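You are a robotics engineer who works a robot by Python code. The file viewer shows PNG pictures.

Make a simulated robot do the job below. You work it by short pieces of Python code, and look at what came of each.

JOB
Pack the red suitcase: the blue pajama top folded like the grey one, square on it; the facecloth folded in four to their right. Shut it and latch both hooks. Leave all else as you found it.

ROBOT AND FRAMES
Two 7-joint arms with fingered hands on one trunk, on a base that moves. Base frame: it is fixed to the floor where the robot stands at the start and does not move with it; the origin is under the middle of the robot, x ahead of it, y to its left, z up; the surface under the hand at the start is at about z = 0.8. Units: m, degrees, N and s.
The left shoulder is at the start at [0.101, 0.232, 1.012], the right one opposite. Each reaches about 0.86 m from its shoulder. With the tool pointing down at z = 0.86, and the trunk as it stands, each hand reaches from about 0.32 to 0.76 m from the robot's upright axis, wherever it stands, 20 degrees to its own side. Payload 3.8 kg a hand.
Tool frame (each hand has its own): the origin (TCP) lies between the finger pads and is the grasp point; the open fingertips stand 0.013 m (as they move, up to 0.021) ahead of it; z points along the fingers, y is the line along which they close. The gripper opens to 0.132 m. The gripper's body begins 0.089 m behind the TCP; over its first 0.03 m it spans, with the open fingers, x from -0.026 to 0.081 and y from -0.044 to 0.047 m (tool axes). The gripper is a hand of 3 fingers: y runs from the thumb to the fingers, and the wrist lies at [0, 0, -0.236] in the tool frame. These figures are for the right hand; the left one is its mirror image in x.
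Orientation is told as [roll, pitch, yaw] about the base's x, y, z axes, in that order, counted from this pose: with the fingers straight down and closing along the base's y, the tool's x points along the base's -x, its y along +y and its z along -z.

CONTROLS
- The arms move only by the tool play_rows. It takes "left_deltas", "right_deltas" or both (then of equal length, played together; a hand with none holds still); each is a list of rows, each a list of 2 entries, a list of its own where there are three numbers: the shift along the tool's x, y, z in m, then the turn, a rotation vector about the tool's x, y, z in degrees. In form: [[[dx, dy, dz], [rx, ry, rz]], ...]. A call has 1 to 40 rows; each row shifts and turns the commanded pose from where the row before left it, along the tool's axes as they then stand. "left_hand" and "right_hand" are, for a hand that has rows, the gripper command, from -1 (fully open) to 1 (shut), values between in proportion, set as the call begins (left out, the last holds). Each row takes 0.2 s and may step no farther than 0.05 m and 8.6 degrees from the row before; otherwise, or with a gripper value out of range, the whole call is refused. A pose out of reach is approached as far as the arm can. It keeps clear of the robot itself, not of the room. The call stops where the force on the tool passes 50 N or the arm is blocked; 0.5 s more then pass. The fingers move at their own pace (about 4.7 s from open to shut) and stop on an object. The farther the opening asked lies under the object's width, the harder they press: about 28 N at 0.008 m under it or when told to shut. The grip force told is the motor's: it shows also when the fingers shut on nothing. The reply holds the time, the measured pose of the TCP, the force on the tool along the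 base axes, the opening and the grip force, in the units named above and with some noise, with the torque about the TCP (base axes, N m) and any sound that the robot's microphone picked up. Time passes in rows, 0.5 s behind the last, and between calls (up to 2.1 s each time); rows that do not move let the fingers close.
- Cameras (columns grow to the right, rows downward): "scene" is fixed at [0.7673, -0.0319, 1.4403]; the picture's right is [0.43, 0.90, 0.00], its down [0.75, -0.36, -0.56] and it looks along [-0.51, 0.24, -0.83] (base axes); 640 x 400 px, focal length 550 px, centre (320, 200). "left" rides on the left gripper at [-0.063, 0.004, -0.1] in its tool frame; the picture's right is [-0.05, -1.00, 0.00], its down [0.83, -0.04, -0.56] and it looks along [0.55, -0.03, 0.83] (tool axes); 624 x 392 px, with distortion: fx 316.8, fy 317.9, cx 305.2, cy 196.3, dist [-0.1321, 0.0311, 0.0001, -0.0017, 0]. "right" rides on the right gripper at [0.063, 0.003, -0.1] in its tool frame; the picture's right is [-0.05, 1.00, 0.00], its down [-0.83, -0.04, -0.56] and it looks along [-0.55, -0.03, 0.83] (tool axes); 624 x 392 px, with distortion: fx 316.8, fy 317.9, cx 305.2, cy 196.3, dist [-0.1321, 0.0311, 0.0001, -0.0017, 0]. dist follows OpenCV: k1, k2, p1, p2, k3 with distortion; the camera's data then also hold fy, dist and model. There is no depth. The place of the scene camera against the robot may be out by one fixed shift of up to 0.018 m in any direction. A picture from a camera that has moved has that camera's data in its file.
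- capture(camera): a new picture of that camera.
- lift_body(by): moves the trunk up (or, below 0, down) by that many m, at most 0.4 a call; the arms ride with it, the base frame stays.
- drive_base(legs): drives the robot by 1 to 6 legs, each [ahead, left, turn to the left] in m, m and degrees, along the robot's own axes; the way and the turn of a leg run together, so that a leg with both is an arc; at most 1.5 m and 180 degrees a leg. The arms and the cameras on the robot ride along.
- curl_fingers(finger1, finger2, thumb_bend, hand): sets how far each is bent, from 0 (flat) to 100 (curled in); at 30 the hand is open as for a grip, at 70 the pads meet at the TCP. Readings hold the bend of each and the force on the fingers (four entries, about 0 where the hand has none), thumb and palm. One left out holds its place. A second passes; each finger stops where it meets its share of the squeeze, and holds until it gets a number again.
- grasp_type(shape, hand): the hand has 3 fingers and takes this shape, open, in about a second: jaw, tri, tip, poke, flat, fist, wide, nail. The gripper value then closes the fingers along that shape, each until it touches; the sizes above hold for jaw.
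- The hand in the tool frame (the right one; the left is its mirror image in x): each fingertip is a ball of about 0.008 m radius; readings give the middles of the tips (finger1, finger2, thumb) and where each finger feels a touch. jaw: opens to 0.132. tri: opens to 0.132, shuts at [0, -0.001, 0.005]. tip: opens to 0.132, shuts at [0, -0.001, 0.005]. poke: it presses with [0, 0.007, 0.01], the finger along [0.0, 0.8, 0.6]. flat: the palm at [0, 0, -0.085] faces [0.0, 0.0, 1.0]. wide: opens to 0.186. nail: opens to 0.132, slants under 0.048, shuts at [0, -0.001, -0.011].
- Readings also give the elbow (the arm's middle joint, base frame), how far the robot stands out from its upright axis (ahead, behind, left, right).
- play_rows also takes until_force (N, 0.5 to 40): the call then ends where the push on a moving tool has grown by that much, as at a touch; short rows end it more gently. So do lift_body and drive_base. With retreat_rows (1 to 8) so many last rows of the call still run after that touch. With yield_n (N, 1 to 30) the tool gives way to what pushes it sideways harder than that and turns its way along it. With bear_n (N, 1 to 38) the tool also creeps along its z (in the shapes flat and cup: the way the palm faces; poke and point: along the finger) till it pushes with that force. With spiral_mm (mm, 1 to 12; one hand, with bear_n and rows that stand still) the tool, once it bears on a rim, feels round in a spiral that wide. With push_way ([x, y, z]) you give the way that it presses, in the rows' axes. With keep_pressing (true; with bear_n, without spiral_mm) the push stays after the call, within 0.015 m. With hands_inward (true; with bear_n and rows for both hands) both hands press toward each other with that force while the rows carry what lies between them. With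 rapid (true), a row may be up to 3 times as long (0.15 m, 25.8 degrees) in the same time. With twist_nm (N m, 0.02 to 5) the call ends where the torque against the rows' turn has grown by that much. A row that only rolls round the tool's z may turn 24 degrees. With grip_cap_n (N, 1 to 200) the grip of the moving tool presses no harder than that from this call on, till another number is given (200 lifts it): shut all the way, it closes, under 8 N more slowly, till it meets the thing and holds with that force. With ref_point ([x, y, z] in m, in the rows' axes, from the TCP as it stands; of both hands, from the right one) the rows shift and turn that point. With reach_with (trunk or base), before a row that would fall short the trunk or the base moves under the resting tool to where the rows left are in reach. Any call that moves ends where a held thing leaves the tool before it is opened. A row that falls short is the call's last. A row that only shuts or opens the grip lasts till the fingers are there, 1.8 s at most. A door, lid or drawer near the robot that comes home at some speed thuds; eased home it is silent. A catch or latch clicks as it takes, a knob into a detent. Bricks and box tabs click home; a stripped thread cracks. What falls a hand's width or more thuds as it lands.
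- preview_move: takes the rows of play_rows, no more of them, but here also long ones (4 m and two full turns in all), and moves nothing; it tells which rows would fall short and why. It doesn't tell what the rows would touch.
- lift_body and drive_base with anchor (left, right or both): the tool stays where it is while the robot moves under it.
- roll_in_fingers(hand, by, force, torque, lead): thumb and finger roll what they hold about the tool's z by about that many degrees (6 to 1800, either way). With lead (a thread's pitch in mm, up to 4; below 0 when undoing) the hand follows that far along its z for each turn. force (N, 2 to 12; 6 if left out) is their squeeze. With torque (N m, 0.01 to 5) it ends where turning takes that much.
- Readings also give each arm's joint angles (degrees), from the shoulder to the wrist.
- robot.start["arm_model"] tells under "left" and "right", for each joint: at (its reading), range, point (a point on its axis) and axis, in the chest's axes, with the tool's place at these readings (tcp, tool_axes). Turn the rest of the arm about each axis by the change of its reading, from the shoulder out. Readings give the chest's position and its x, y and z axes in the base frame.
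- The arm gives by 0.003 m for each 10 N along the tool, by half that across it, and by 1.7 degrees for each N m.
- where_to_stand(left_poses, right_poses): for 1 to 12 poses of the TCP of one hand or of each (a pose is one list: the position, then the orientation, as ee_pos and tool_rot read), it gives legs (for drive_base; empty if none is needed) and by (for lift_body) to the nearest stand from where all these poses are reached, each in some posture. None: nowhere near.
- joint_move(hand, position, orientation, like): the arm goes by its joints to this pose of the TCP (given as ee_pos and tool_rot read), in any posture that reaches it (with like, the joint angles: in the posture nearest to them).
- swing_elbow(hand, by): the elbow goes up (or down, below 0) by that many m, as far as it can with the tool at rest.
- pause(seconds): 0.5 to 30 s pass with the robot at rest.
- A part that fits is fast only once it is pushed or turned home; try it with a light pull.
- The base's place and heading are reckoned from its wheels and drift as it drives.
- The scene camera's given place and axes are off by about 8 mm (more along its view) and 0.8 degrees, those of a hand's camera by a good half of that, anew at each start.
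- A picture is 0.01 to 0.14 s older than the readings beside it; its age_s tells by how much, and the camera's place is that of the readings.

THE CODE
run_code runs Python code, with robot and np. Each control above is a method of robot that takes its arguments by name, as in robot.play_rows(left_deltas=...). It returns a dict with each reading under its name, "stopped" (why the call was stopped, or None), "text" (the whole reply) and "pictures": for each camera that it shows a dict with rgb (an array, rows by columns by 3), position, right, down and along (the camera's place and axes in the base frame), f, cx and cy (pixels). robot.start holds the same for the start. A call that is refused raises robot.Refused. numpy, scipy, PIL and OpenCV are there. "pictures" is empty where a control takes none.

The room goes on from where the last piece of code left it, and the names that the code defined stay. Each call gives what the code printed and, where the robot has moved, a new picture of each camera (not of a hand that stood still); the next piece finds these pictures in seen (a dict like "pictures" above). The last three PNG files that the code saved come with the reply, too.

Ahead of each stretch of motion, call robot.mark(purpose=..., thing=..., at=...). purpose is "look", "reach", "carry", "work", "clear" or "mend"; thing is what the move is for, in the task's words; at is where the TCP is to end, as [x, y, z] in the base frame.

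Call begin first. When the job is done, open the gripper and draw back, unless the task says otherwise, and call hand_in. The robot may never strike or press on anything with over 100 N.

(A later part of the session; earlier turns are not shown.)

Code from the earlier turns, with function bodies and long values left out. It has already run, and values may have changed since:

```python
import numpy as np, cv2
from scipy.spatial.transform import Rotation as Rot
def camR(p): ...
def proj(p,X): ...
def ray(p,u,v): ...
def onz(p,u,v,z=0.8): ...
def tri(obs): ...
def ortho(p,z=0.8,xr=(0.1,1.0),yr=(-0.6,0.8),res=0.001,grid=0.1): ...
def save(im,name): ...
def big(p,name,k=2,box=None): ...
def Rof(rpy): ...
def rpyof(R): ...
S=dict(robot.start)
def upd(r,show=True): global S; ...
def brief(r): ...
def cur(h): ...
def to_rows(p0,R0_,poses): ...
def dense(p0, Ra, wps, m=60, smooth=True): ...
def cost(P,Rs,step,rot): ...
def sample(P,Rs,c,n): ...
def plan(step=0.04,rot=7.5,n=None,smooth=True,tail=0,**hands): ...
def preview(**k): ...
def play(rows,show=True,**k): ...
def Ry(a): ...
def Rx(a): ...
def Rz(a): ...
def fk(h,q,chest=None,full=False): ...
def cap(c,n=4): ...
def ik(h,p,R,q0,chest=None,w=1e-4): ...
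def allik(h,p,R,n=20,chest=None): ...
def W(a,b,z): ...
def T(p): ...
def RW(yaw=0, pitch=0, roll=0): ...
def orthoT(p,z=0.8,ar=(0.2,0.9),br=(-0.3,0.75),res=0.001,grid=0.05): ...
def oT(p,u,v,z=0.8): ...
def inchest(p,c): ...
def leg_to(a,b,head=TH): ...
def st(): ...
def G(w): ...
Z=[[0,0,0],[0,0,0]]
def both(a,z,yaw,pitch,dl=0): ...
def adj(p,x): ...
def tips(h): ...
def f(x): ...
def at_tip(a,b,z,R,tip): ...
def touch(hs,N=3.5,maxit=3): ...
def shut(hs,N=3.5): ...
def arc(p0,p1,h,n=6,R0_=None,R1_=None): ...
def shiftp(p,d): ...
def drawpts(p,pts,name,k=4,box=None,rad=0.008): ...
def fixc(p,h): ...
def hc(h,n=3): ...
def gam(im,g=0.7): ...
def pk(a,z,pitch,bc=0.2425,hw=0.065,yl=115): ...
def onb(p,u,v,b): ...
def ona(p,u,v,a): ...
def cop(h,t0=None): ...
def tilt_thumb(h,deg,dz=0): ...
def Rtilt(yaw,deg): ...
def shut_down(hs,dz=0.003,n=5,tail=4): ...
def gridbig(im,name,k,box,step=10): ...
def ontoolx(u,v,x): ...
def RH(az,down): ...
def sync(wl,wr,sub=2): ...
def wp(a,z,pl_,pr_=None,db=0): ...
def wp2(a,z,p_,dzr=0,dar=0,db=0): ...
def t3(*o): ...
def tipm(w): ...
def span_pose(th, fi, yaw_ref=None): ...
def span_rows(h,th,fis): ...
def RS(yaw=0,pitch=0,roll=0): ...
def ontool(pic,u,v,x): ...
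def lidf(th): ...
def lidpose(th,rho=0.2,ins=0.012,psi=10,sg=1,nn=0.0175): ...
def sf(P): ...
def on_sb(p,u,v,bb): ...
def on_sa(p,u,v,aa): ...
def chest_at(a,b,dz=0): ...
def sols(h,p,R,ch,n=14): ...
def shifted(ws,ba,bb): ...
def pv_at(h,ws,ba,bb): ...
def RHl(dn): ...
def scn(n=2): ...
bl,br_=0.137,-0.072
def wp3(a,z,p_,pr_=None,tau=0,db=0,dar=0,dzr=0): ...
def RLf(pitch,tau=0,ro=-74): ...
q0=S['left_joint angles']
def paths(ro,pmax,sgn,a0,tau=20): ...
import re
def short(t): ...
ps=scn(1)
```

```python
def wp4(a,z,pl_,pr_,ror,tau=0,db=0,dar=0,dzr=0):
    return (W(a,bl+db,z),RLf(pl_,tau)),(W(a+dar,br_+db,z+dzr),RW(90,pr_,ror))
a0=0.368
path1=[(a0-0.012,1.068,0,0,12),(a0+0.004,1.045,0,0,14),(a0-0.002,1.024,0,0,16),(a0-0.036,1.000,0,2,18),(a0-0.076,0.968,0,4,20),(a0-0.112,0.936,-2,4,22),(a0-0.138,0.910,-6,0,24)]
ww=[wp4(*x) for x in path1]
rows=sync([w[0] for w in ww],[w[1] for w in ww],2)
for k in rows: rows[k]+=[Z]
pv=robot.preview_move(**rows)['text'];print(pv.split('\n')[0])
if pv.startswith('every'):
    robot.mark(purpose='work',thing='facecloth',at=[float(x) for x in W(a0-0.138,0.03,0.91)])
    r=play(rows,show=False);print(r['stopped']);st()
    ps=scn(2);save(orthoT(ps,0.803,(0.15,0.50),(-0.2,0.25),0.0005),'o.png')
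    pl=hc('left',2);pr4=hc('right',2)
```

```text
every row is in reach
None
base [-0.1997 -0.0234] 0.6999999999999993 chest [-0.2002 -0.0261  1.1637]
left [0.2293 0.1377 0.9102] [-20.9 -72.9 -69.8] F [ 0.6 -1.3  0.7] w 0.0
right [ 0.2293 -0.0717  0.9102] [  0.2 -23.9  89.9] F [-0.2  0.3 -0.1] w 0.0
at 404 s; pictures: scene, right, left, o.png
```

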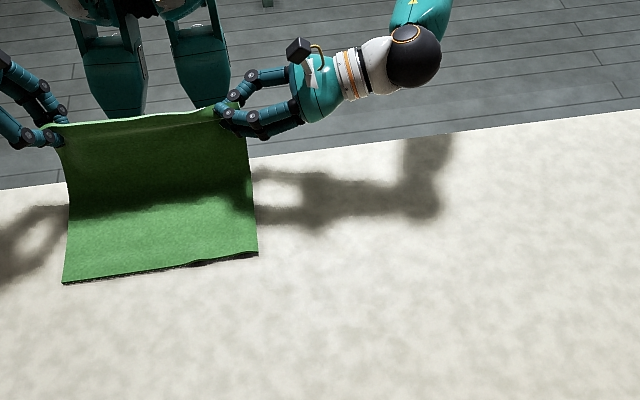

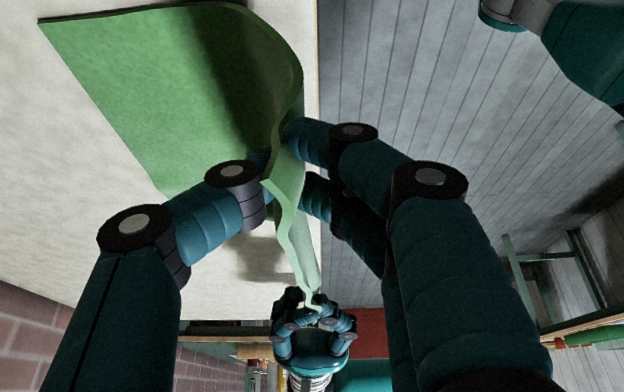

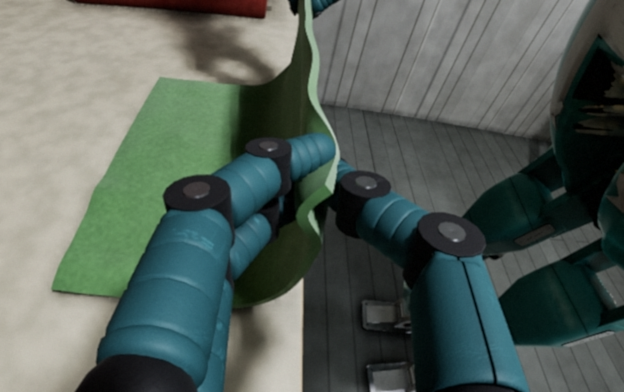

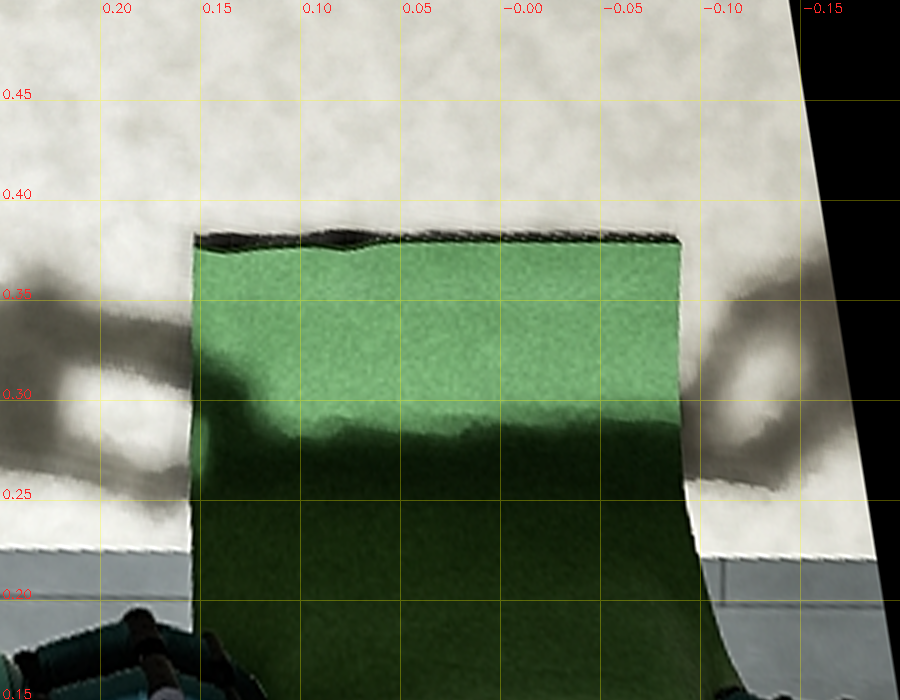

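```python
cl=oT(pl,53,289,0.803);cr=oT(pr4,38,20,0.803);print('low corners',np.round(cl,4),np.round(cr,4))
print('top L',t3((ps,240,102),(pl,333,194)),'top R',t3((ps,44,124),(pr4,262,180)))
gridbig(ps['rgb'],'s.png',4,(20,80,280,160),20)
af=(cl[0]+cr[0])/2-0.017
path2=[(0.252,0.903,-18,-6,26,-3),(0.282,0.892,-32,-12,28,-8),(0.314,0.874,-45,-17,30,-13),(0.342,0.853,-55,-21,30,-17),(af,0.838,-62,-23,30,-20,0,0,-0.006)]
ww=[wp4(*x) for x in path2]
rows=sync([w[0] for w in ww],[w[1] for w in ww],2)
for k in rows: rows[k]+=[Z]
print(af,robot.preview_move(**rows)['text'])
```

```text
low corners [0.3704 0.1485 0.803 ] [ 0.3786 -0.0913  0.803 ]
top L (array([0.2275, 0.1564, 0.9226]), array([0.004, 0.004])) top R (array([ 0.2354, -0.0788,  0.923 ]), array([0.0066, 0.0066]))
0.35750812281949484 every row is in reach
left fingertips at the last pose, as now bent (base frame): [[0.389, 0.026, 0.841], [0.372, 0.036, 0.826], [0.376, 0.029, 0.842]]
right fingertips at the last pose, as now bent (base frame): [[0.316, -0.172, 0.823], [0.326, -0.153, 0.835], [0.333, -0.166, 0.825]]
at 404 s; pictures: scene, s.png
```

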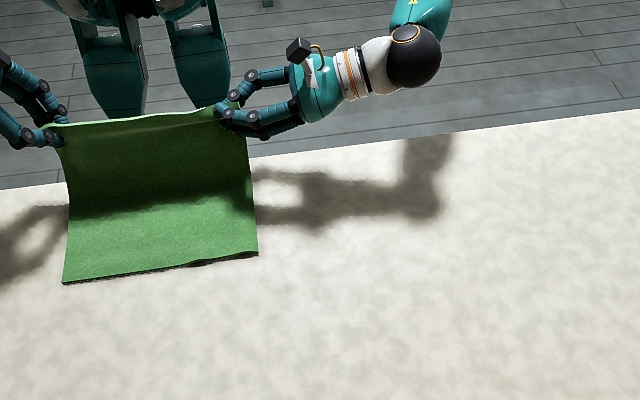

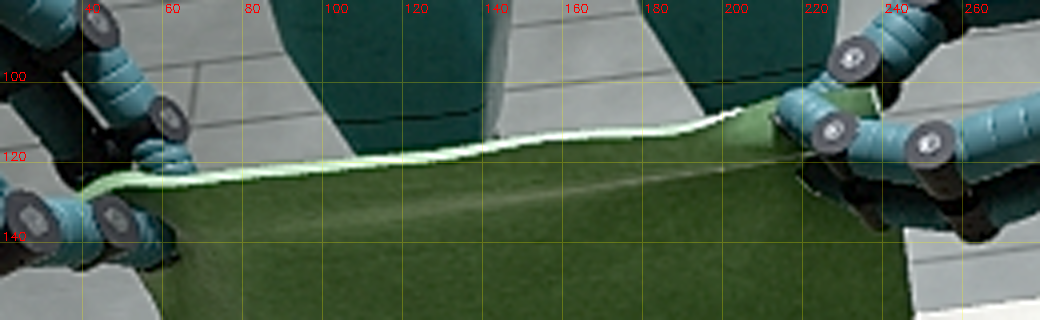

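```python
path2=[(0.250,0.904,-18,-6,26,-3,-0.001),(0.278,0.894,-32,-12,28,-8,-0.002),(0.308,0.877,-45,-17,30,-13,-0.003),(0.334,0.857,-55,-21,30,-17,-0.004,0.002),(0.350,0.840,-62,-23,30,-20,-0.004,0.003,-0.006)]
ww=[wp4(*x) for x in path2]
rows=sync([w[0] for w in ww],[w[1] for w in ww],2)
for k in rows: rows[k]+=[Z]
robot.mark(purpose='work',thing='facecloth',at=[float(x) for x in W(0.35,0.03,0.838)])
r=play(rows,show=False);print(r['stopped']);st()
ps=scn(2);save(orthoT(ps,0.806,(0.15,0.50),(-0.2,0.25),0.0005),'o.png')
pl=hc('left',2);pr4=hc('right',2);big(gam(pr4['rgb'],0.7),'r.png',1.6);big(gam(pl['rgb'],0.7),'l.png',1.6)
```

```text
None
base [-0.1998 -0.0234] 0.6999999999999993 chest [-0.2004 -0.0265  1.1637]
left [0.3502 0.1321 0.8397] [-62.7 -21.8 -16.5] F [ 0.3 -2.1  0.6] w 0.0
right [ 0.3534 -0.0763  0.8351] [ 25.9 -27.6  77.4] F [-0.2  1.1 -0.4] w 0.0
at 406 s; pictures: scene, right, left, o.png, r.png, l.png
```

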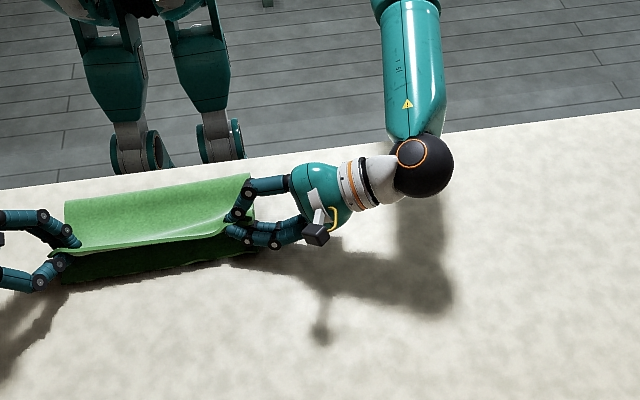

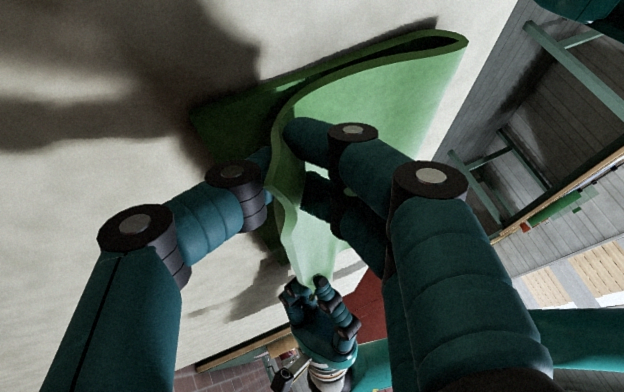

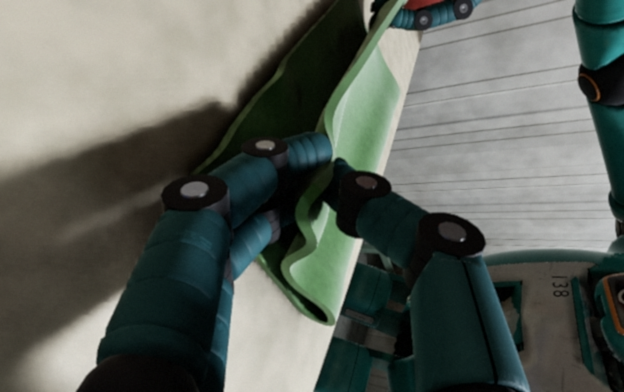

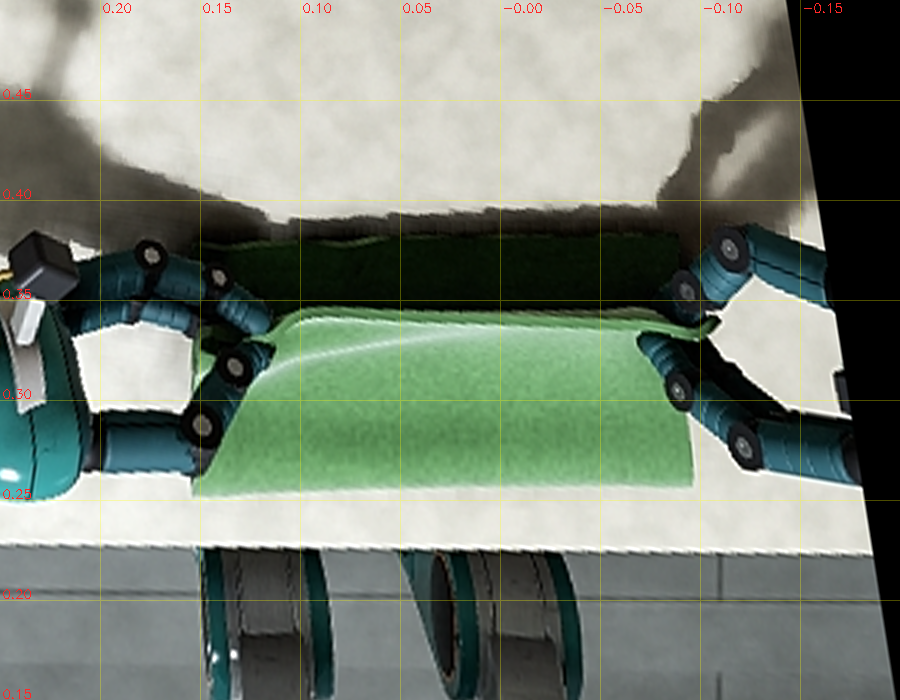

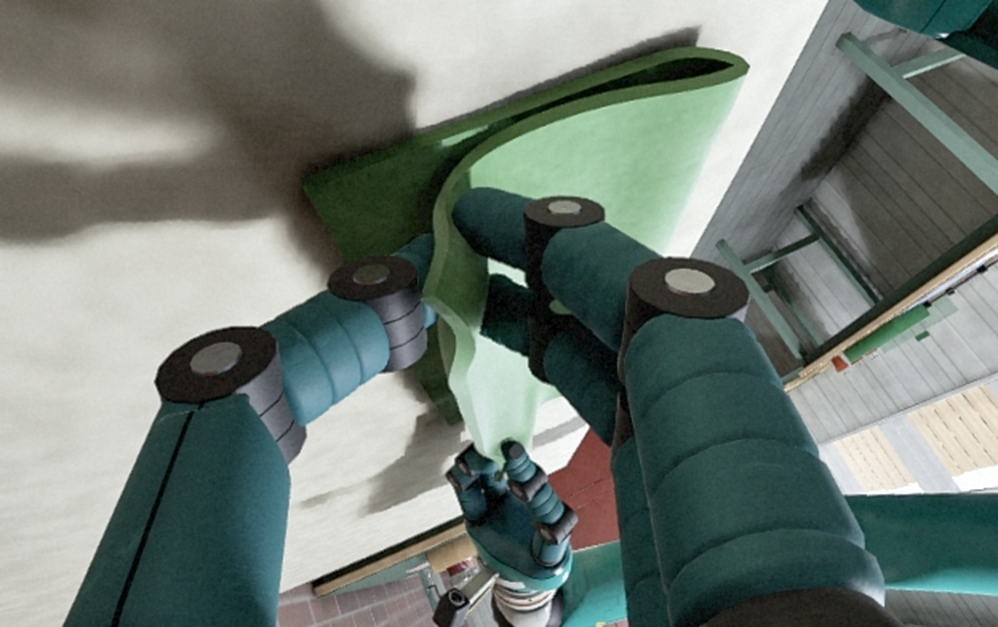

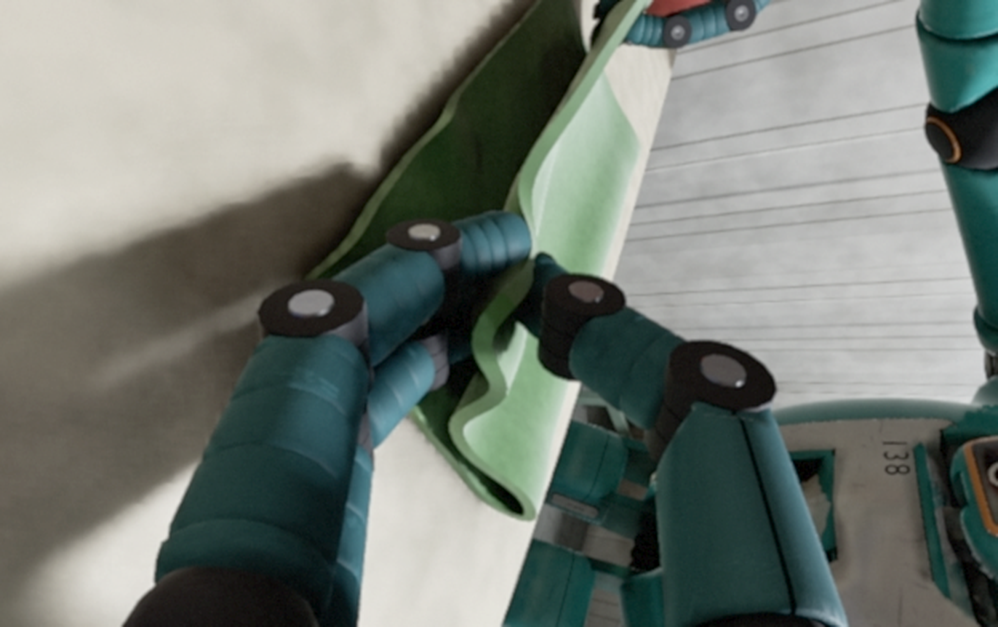

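```python
robot.mark(purpose='clear',thing='facecloth',at=[float(x) for x in W(0.35,0.03,0.89)])
pL,RL=cur('left');pR,RR=cur('right')
r=play(plan(left=[(pL+W(0.006,0,-0.002),RL)],right=[(pR+W(0.006,0,-0.005),RR)],n=2),show=False)
r=play({'left_deltas':[Z]*3,'right_deltas':[Z]*3},show=False,left_hand=G(0.016),right_hand=G(0.018));print(r['stopped'])
pL,RL=cur('left');pR,RR=cur('right')
wl=[(pL+W(0.004,0.04,0.012),RL),(W(0.35,0.23,0.90),RW(-60,-25,-55))]
wr=[(pR+W(0.004,-0.028,0.022),RR),(W(0.33,-0.10,0.90),RW(75,0,15))]
rows=plan(left=wl,right=wr,step=0.025,tail=1);print(robot.preview_move(**rows)['text'].split('\n')[0])
r=play(rows,show=False);print(r['stopped']);st()
ps=scn(3);save(orthoT(ps,0.806,(0.15,0.50),(-0.2,0.25),0.0005),'o.png')
pl=hc('left',2);pr4=hc('right',2);big(gam(pr4['rgb'],0.7),'r.png',1.6)
```

```text
None
every row is in reach
None
base [-0.1998 -0.0234] 0.6999999999999993 chest [-0.2017 -0.0266  1.1651]
left [0.3479 0.2294 0.9003] [-55.3 -25.7 -33. ] F [ 0.1 -1.1  0.5] w 0.0157
right [ 0.3303 -0.0997  0.9003] [  4.2 -14.8  74.4] F [-0.1 -0.2 -0.3] w 0.0187
at 411 s; pictures: scene, right, left, o.png, r.png
```

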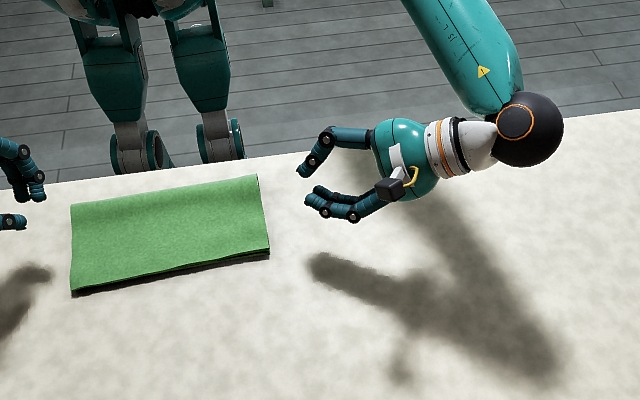

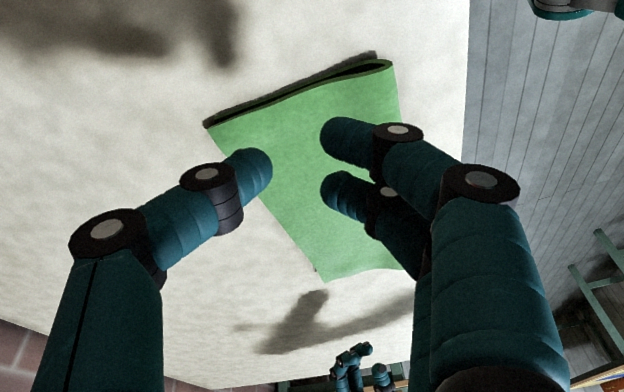

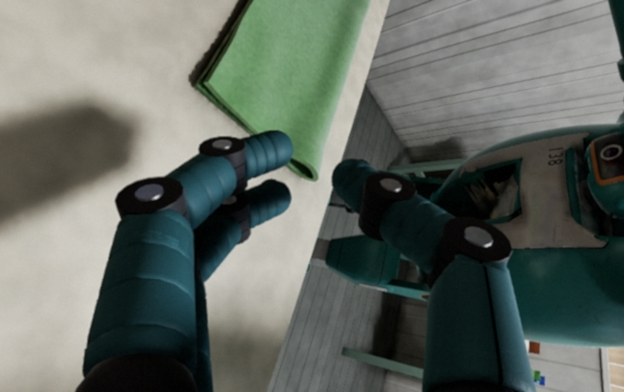

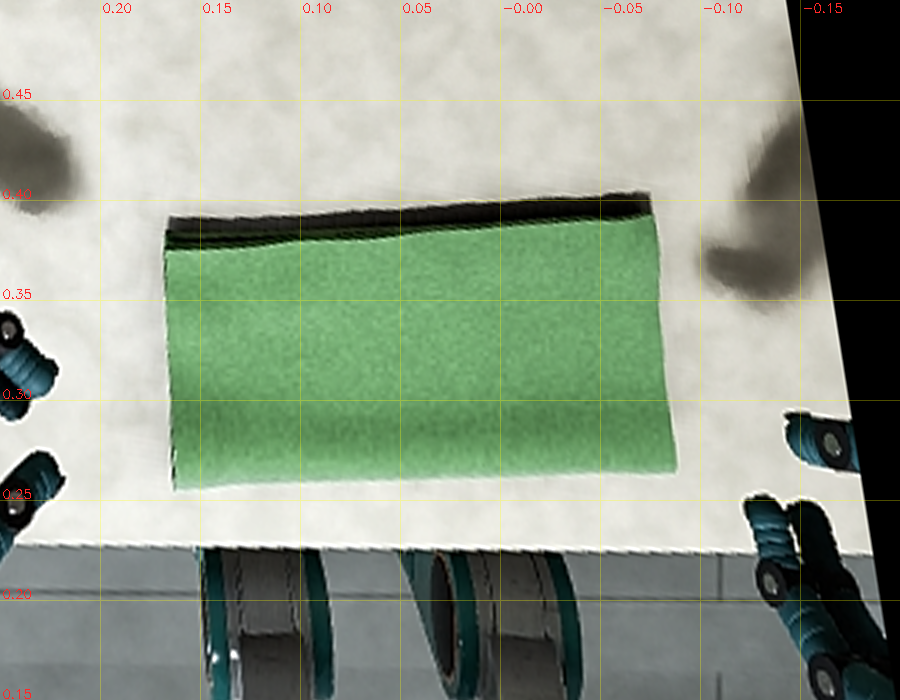

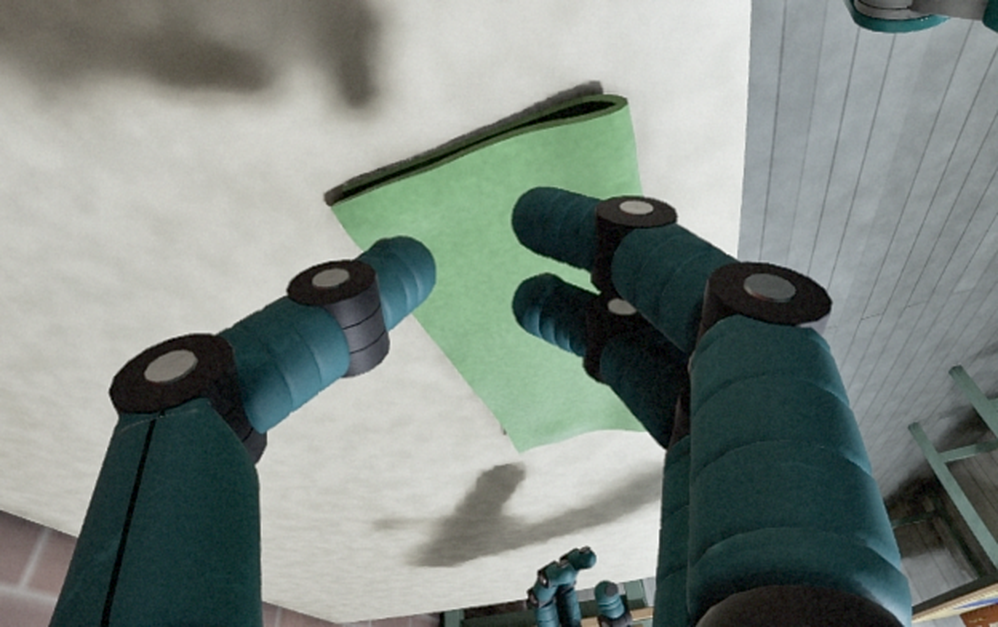

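```python
def RF(phi,tau=22):
    # left side grip; phi = flap angle: 0 flat toward robot, 180 flipped away
    base=RW(90,90-phi,-90)
    ax=W(1,0,0)
    return Rot.from_rotvec(ax*np.radians(tau)).as_matrix()@base
print([np.round(T(RF(f)[:,k]),2) for f in(0,90,170) for k in(1,2)])
bc=0.0
L=[(W(0.26,0.22,0.89),RW(-20,-10,-62)),(W(0.19,0.17,0.86),RF(0)),(W(0.193,bc+0.02,0.806),RF(0)),(W(0.135,bc+0.02,0.812),RF(0))]
for ph in(20,45,70,90,110,135,155,165):
    L.append((W(0.24-0.105*np.cos(np.radians(ph)),bc+0.02,0.81+0.105*np.sin(np.radians(ph))),RF(ph,22)))
print('L',short(pv_at('left',L,-0.1998,-0.0234)[1]))
Rr=[(W(0.322,0.042,0.86),RW(2,0,0)),(W(0.322,0.042,0.819),RW(2,0,0)),(W(0.35,0.02,0.819),RW(45,0,0)),(W(0.297,bc,0.819),RW(90,0,0)),(W(0.28,bc-0.05,0.86),RW(90,0,25)),(W(0.243,bc-0.05,0.82),RW(90,0,40))]
print('R',short(pv_at('right',Rr,-0.1998,-0.0234)[1]))
```

```text
[array([-0.  ,  0.37, -0.93]), array([ 0.  , -0.93, -0.37]), array([-1.,  0., -0.]), array([ 0.  , -0.93, -0.37]), array([-0.17, -0.37,  0.91]), array([-0.  , -0.93, -0.37])]
L ok
R ok
at 411 s; pictures: scene
```

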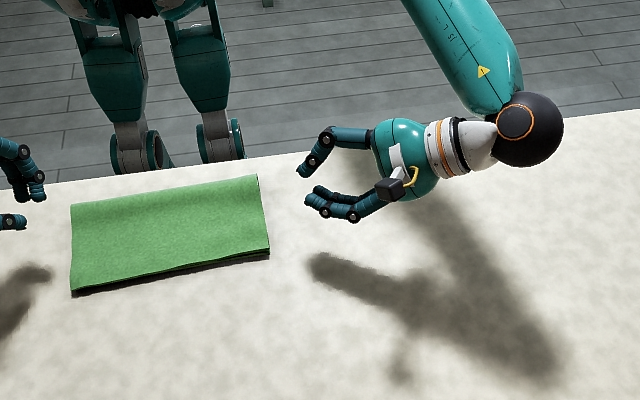

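```python
def RF(phi,tau=None):
    if tau is None: tau=20*abs(np.cos(np.radians(phi)))**1.5
    return Rot.from_rotvec(W(1,0,0)*np.radians(tau)).as_matrix()@RW(90,90-phi,-90)
(pA,RA),wA=span_pose((0.3235+0.0025,0.039-0.048,0.8148),(0.3235-0.0025,0.039+0.048,0.8152))
print(wA,np.round(T(pA),4))
rows=plan(right=[(W(0.325,-0.02,0.885),RW(35,0,5)),(pA+np.array([0,0,0.035]),RA),(pA+np.array([0,0,0.002]),RA)],left=[(W(0.27,0.235,0.90),RW(-30,-5,-65)),(W(0.18,0.21,0.88),RF(0))],step=0.025,rot=7.5,tail=1)
pv=robot.preview_move(**rows)['text'];print(pv.split('\n')[0])
if pv.startswith('every'):
    robot.mark(purpose='reach',thing='facecloth',at=[float(x) for x in pA])
    r=play(rows,show=False,right_hand=G(wA),left_hand=G(0.05));print(r['stopped'])
    touch(['right'],4);st();print([np.round(T(t),4) for t in tips('right')],cop('right'))
```

```text
0.07841940309574351 [0.3235 0.0392 0.8195]
every row is in reach
None
base [-0.1997 -0.0234] 0.6999999999999993 chest [-0.2014 -0.0263  1.1646]
left [0.1817 0.2116 0.8788] [-69.7   0.2  -0.3] F [ 0.2 -0.9  0.7] w 0.0497
right [0.3234 0.0388 0.8187] [0.8 0.1 3.1] F [-0.4 -0.2  3.8] w 0.0774
[array([0.309 , 0.0851, 0.8148]), array([0.3326, 0.0862, 0.8139]), array([ 0.326 , -0.0093,  0.814 ])] [-0.0035 -0.0043 -0.0002]
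at 414 s; pictures: scene, right, left
```

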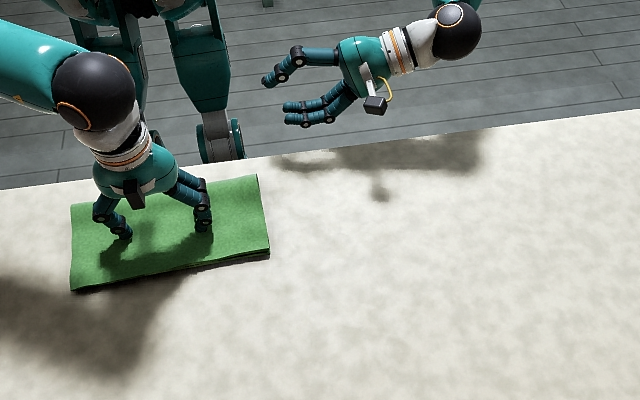

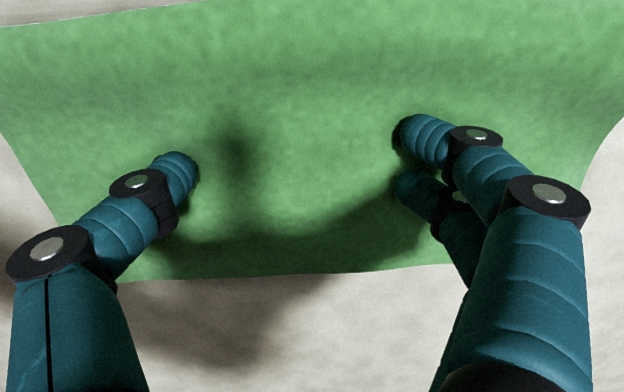

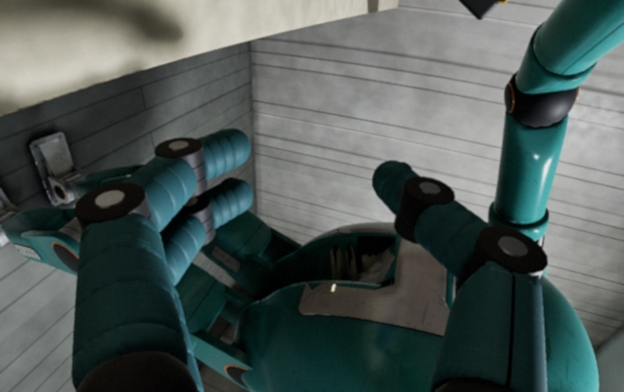

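```python
p,R=cur('right');z_=p[2]
wr=[(W(0.345,0.025,z_),Rz(30)@R),(W(0.352,0.01,z_),Rz(60)@R),(W(0.338,0.0,z_),Rz(87)@R),(W(0.299,0.0,z_),Rz(87.3)@R)]
rows=plan(right=wr,step=0.012,rot=6,smooth=False,tail=1)
robot.mark(purpose='work',thing='facecloth',at=[float(x) for x in W(0.299,0,z_)])
r=play(rows,show=False,bear_n=3.5);print(r['stopped']);st()
ps=scn(3);save(orthoT(ps,0.806,(0.12,0.50),(-0.2,0.25),0.0005),'o.png')
pl=hc('left',3);pr4=hc('right',2);big(gam(pl['rgb'],0.7),'l.png',1.6)
```

```text
None
base [-0.1997 -0.0234] 0.6999999999999993 chest [-0.2013 -0.0263  1.1646]
left [0.1818 0.2116 0.879 ] [-69.7   0.2  -0.3] F [ 0.2 -0.9  0.7] w 0.0497
right [ 0.3003 -0.0006  0.819 ] [ 0.6  0.2 90.2] F [ 1.4 -0.1  4.2] w 0.0799
at 419 s; pictures: scene, right, o.png, l.png
```

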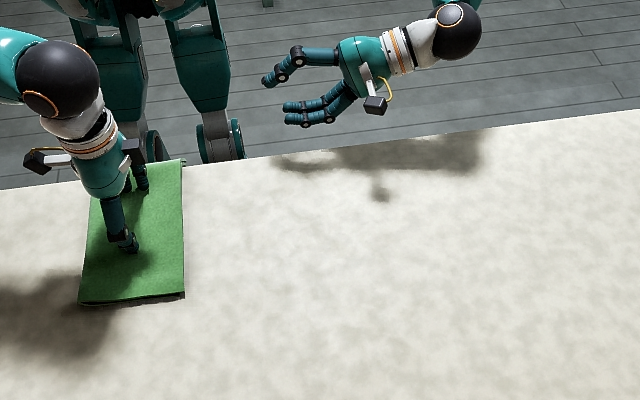

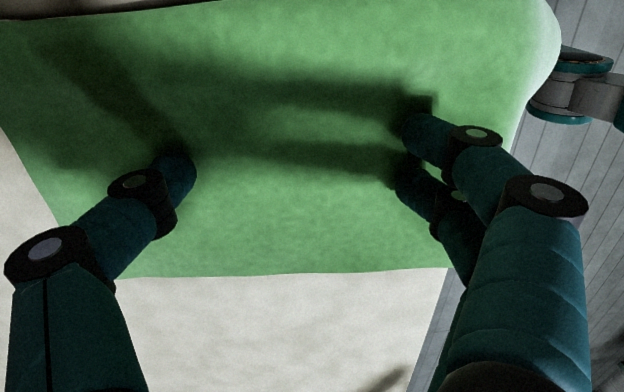

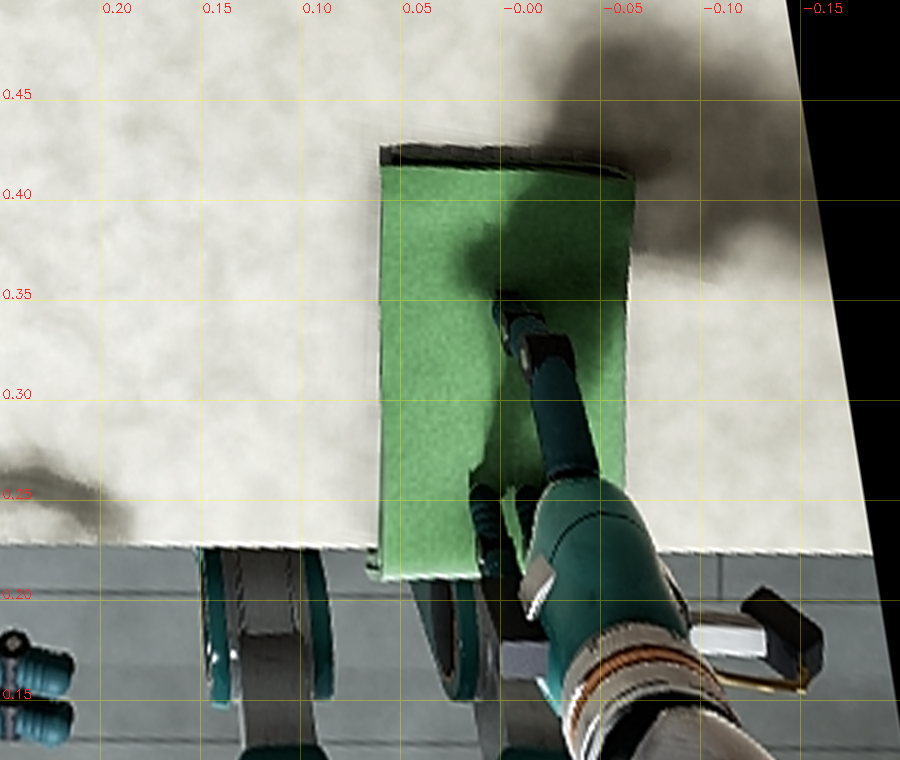

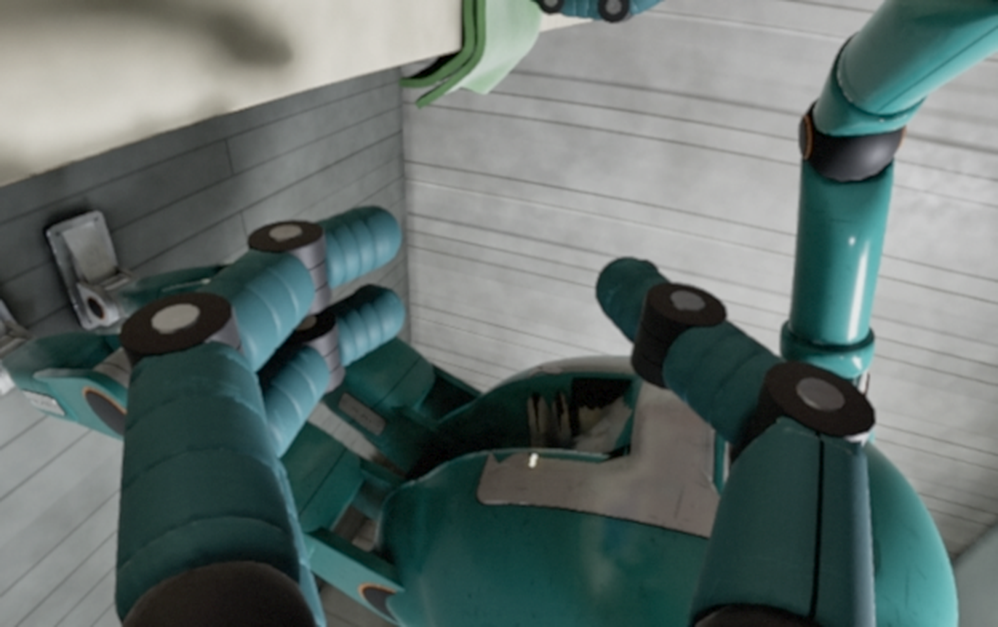

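```python
print('lower tip',np.round(onb(pl,251,51,0.058),4),'upper tip',np.round(onb(pl,262,66,0.058),4),'edge',np.round(onb(pl,289,30,0.058),4))
p,R=cur('right')
(pA,RA),wA=span_pose((0.395,-0.034,0.8148),(0.3015,-0.034,0.8155));print(wA)
def RG(phi,az=20): return Rz(az)@RF(phi,0)
wr=[(p+W(0.005,-0.003,0.022),R),(pA+np.array([0,0,0.024]),RA),(pA+np.array([0,0,0.002]),RA)]
wl=[(W(0.15,0.19,0.82),RG(-30,10)),(W(0.165,0.16,0.735),RG(-75,22))]
rows=plan(right=wr,left=wl,step=0.02,rot=7.5,tail=1)
pv=robot.preview_move(**rows)['text'];print(pv)
```

```text
lower tip [0.1979 0.058  0.7695] upper tip [0.1866 0.058  0.7797] edge [0.217  0.058  0.8036]
0.07583754448343778
left hand would fall short: row 12 (row 12: joint 7 at its end (1 is at the shoulder); short by 0.01 m and 5.0 degrees; another posture of the arm reaches the last pose; with reach_with the robot looks for a place from which the rows are in reach)
left fingertips at the last pose, as now bent (base frame): [[0.238, 0.108, 0.738], [0.232, 0.106, 0.715], [0.171, 0.101, 0.744]]
right fingertips at the last pose, as now bent (base frame): [[0.276, -0.125, 0.814], [0.282, -0.102, 0.814], [0.371, -0.139, 0.814]]
at 419 s; pictures: scene
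```

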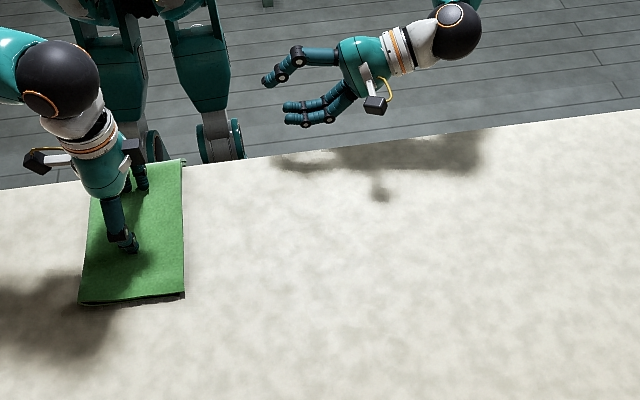

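```python
(pA,RA),wA=span_pose((0.400,-0.034,0.8148),(0.3125,-0.034,0.8155));print(wA)
wr=[(p+W(0.005,-0.003,0.022),R),(pA+np.array([0,0,0.024]),RA),(pA+np.array([0,0,0.002]),RA)]
wl=[(W(0.15,0.19,0.82),RG(-25,10)),(W(0.16,0.15,0.715),RG(-52,22))]
rows=plan(right=wr,left=wl,step=0.02,rot=7.5,tail=1)
pv=robot.preview_move(**rows)['text'];print(pv.split('\n')[0])
if pv.startswith('every'):
    robot.mark(purpose='reach',thing='facecloth',at=[float(x) for x in pA])
    r=play(rows,show=False,right_hand=G(wA));print(r['stopped'])
    touch(['right'],5);st();print([np.round(T(t),4) for t in tips('right')],cop('right'))
    ps=scn(3);save(orthoT(ps,0.806,(0.12,0.50),(-0.2,0.25),0.0005),'o.png')
    pl=hc('left',3);big(gam(pl['rgb'],0.5),'l.png',1.6)
```

```text
0.06994381135088551
every row is in reach
None
base [-0.1997 -0.0234] 0.6999999999999993 chest [-0.2015 -0.0261  1.1643]
left [0.1604 0.1498 0.7152] [-90.  -51.9  22.3] F [ 0.4 -0.7  1.1] w 0.0497
right [ 0.3549 -0.0336  0.8188] [ 1.3  0.  90.3] F [-0.1 -0.7  4.1] w 0.0697
[array([ 0.3123, -0.0457,  0.815 ]), array([ 0.3121, -0.0216,  0.8152]), array([ 0.399 , -0.0329,  0.8139])] [ 0.0001 -0.0169 -0.0009]
at 422 s; pictures: scene, right, left, o.png, l.png
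```

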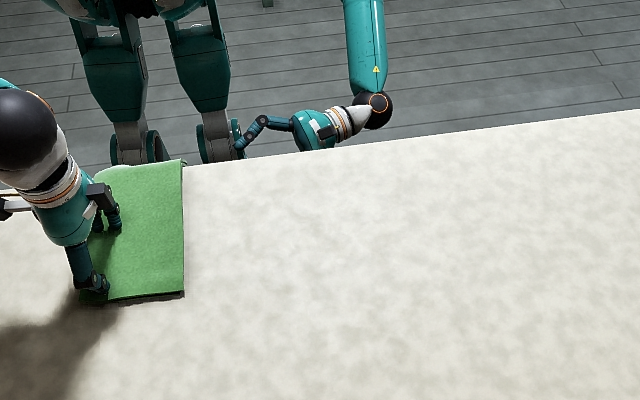

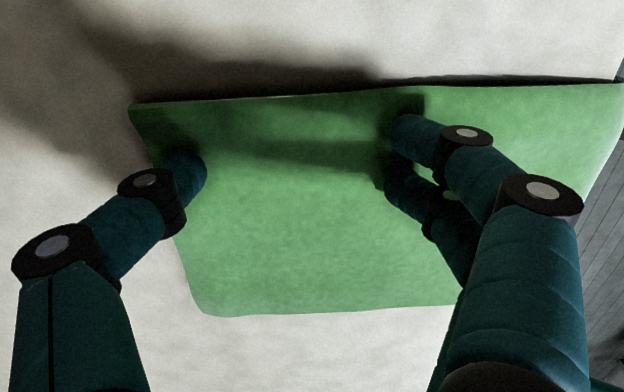

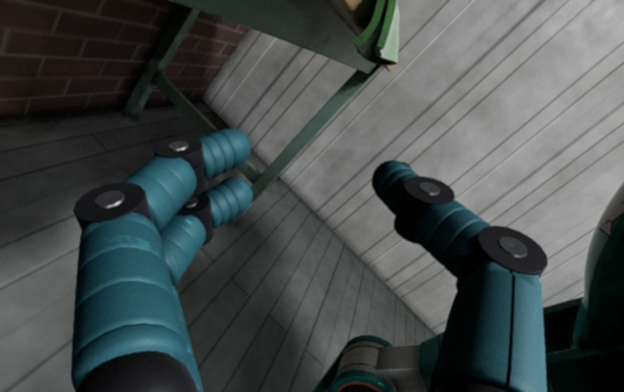

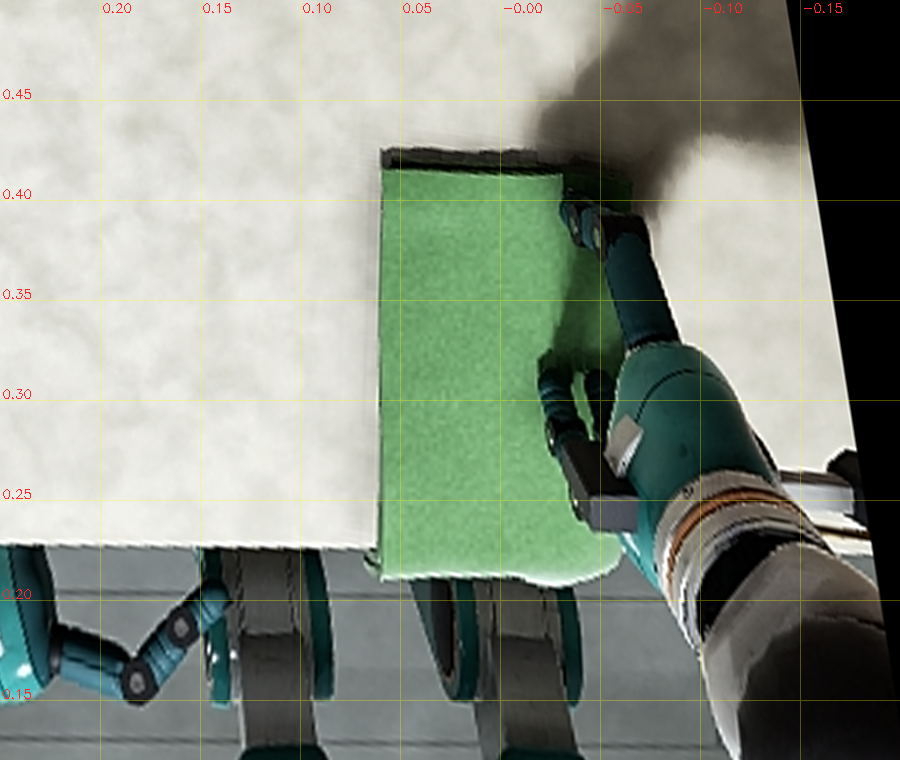

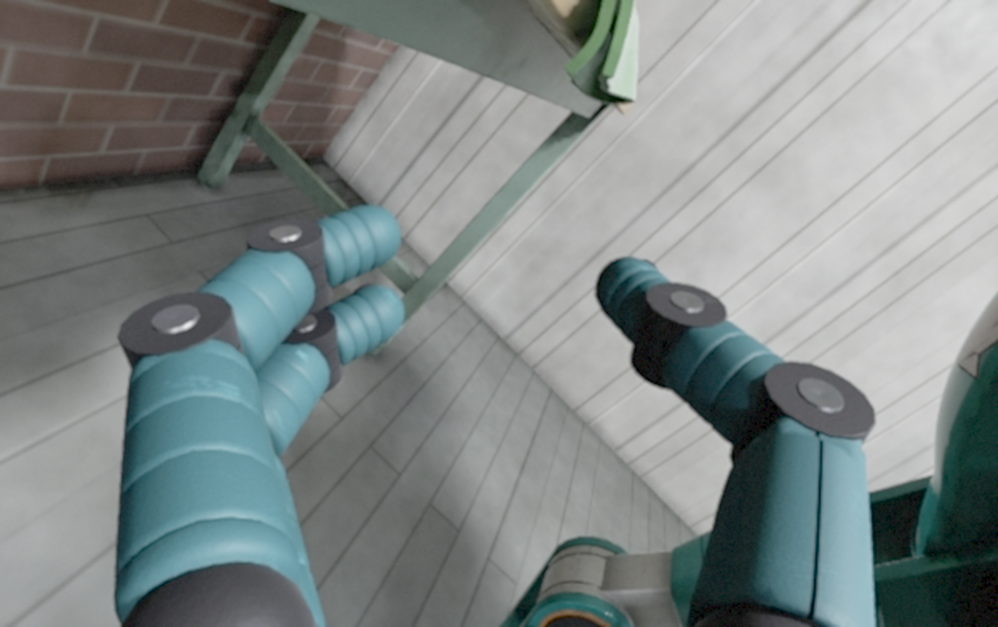

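```python
for a_ in(0.235,0.245,0.255): print(a_,np.round(ona(pl,175,2,a_),3),np.round(ona(pl,300,47,a_),3),np.round(ona(pl,368,73,a_),3))
print('far end',np.round(oT(pr4,130,105,0.808),4) if False else '', )
pr4=hc('right',2);print('far end R',np.round(oT(pr4,130,106,0.809),4),'L',np.round(oT(pr4,203,313,0.807),4))
p,R=cur('right')
rows=plan(right=[(p+W(-0.081,0,0),R)],step=0.012,smooth=False,tail=1)
robot.mark(purpose='work',thing='facecloth',at=[float(x) for x in p+W(-0.081,0,0)])
r=play(rows,show=False,bear_n=4.5);print(r['stopped']);st();print([np.round(T(t),4) for t in tips('right')],cop('right'))
ps=scn(3);save(orthoT(ps,0.806,(0.12,0.50),(-0.2,0.25),0.0005),'o.png')
pl=hc('left',3);gridbig(gam(pl['rgb'],0.7),'l.png',3.5,(200,0,460,240),20)
```

```text
0.235 [0.235 0.163 0.731] [0.235 0.028 0.732] [ 0.235 -0.408  0.739]
0.245 [0.245 0.15  0.727] [ 0.245 -0.003  0.729] [ 0.245 -0.498  0.736]
0.255 [0.255 0.137 0.723] [ 0.255 -0.035  0.725] [ 0.255 -0.588  0.733]
far end 
far end R [ 0.4155 -0.0603  0.809 ] L [0.417  0.0646 0.807 ]
None
base [-0.1997 -0.0234] 0.6999999999999993 chest [-0.2014 -0.0261  1.1643]
left [0.1607 0.1498 0.7154] [-90.1 -51.9  22.3] F [ 0.5 -0.9  1.1] w 0.0497
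right [ 0.2744 -0.0327  0.8188] [ 1.1 -0.1 90.3] F [ 1.2 -0.4  4.7] w 0.0709
[array([ 0.2318, -0.0448,  0.8148]), array([ 0.2315, -0.0207,  0.815 ]), array([ 0.3197, -0.0329,  0.8127])] [-0.0008 -0.0327  0.0079]
at 426 s; pictures: scene, right, o.png, l.png
```

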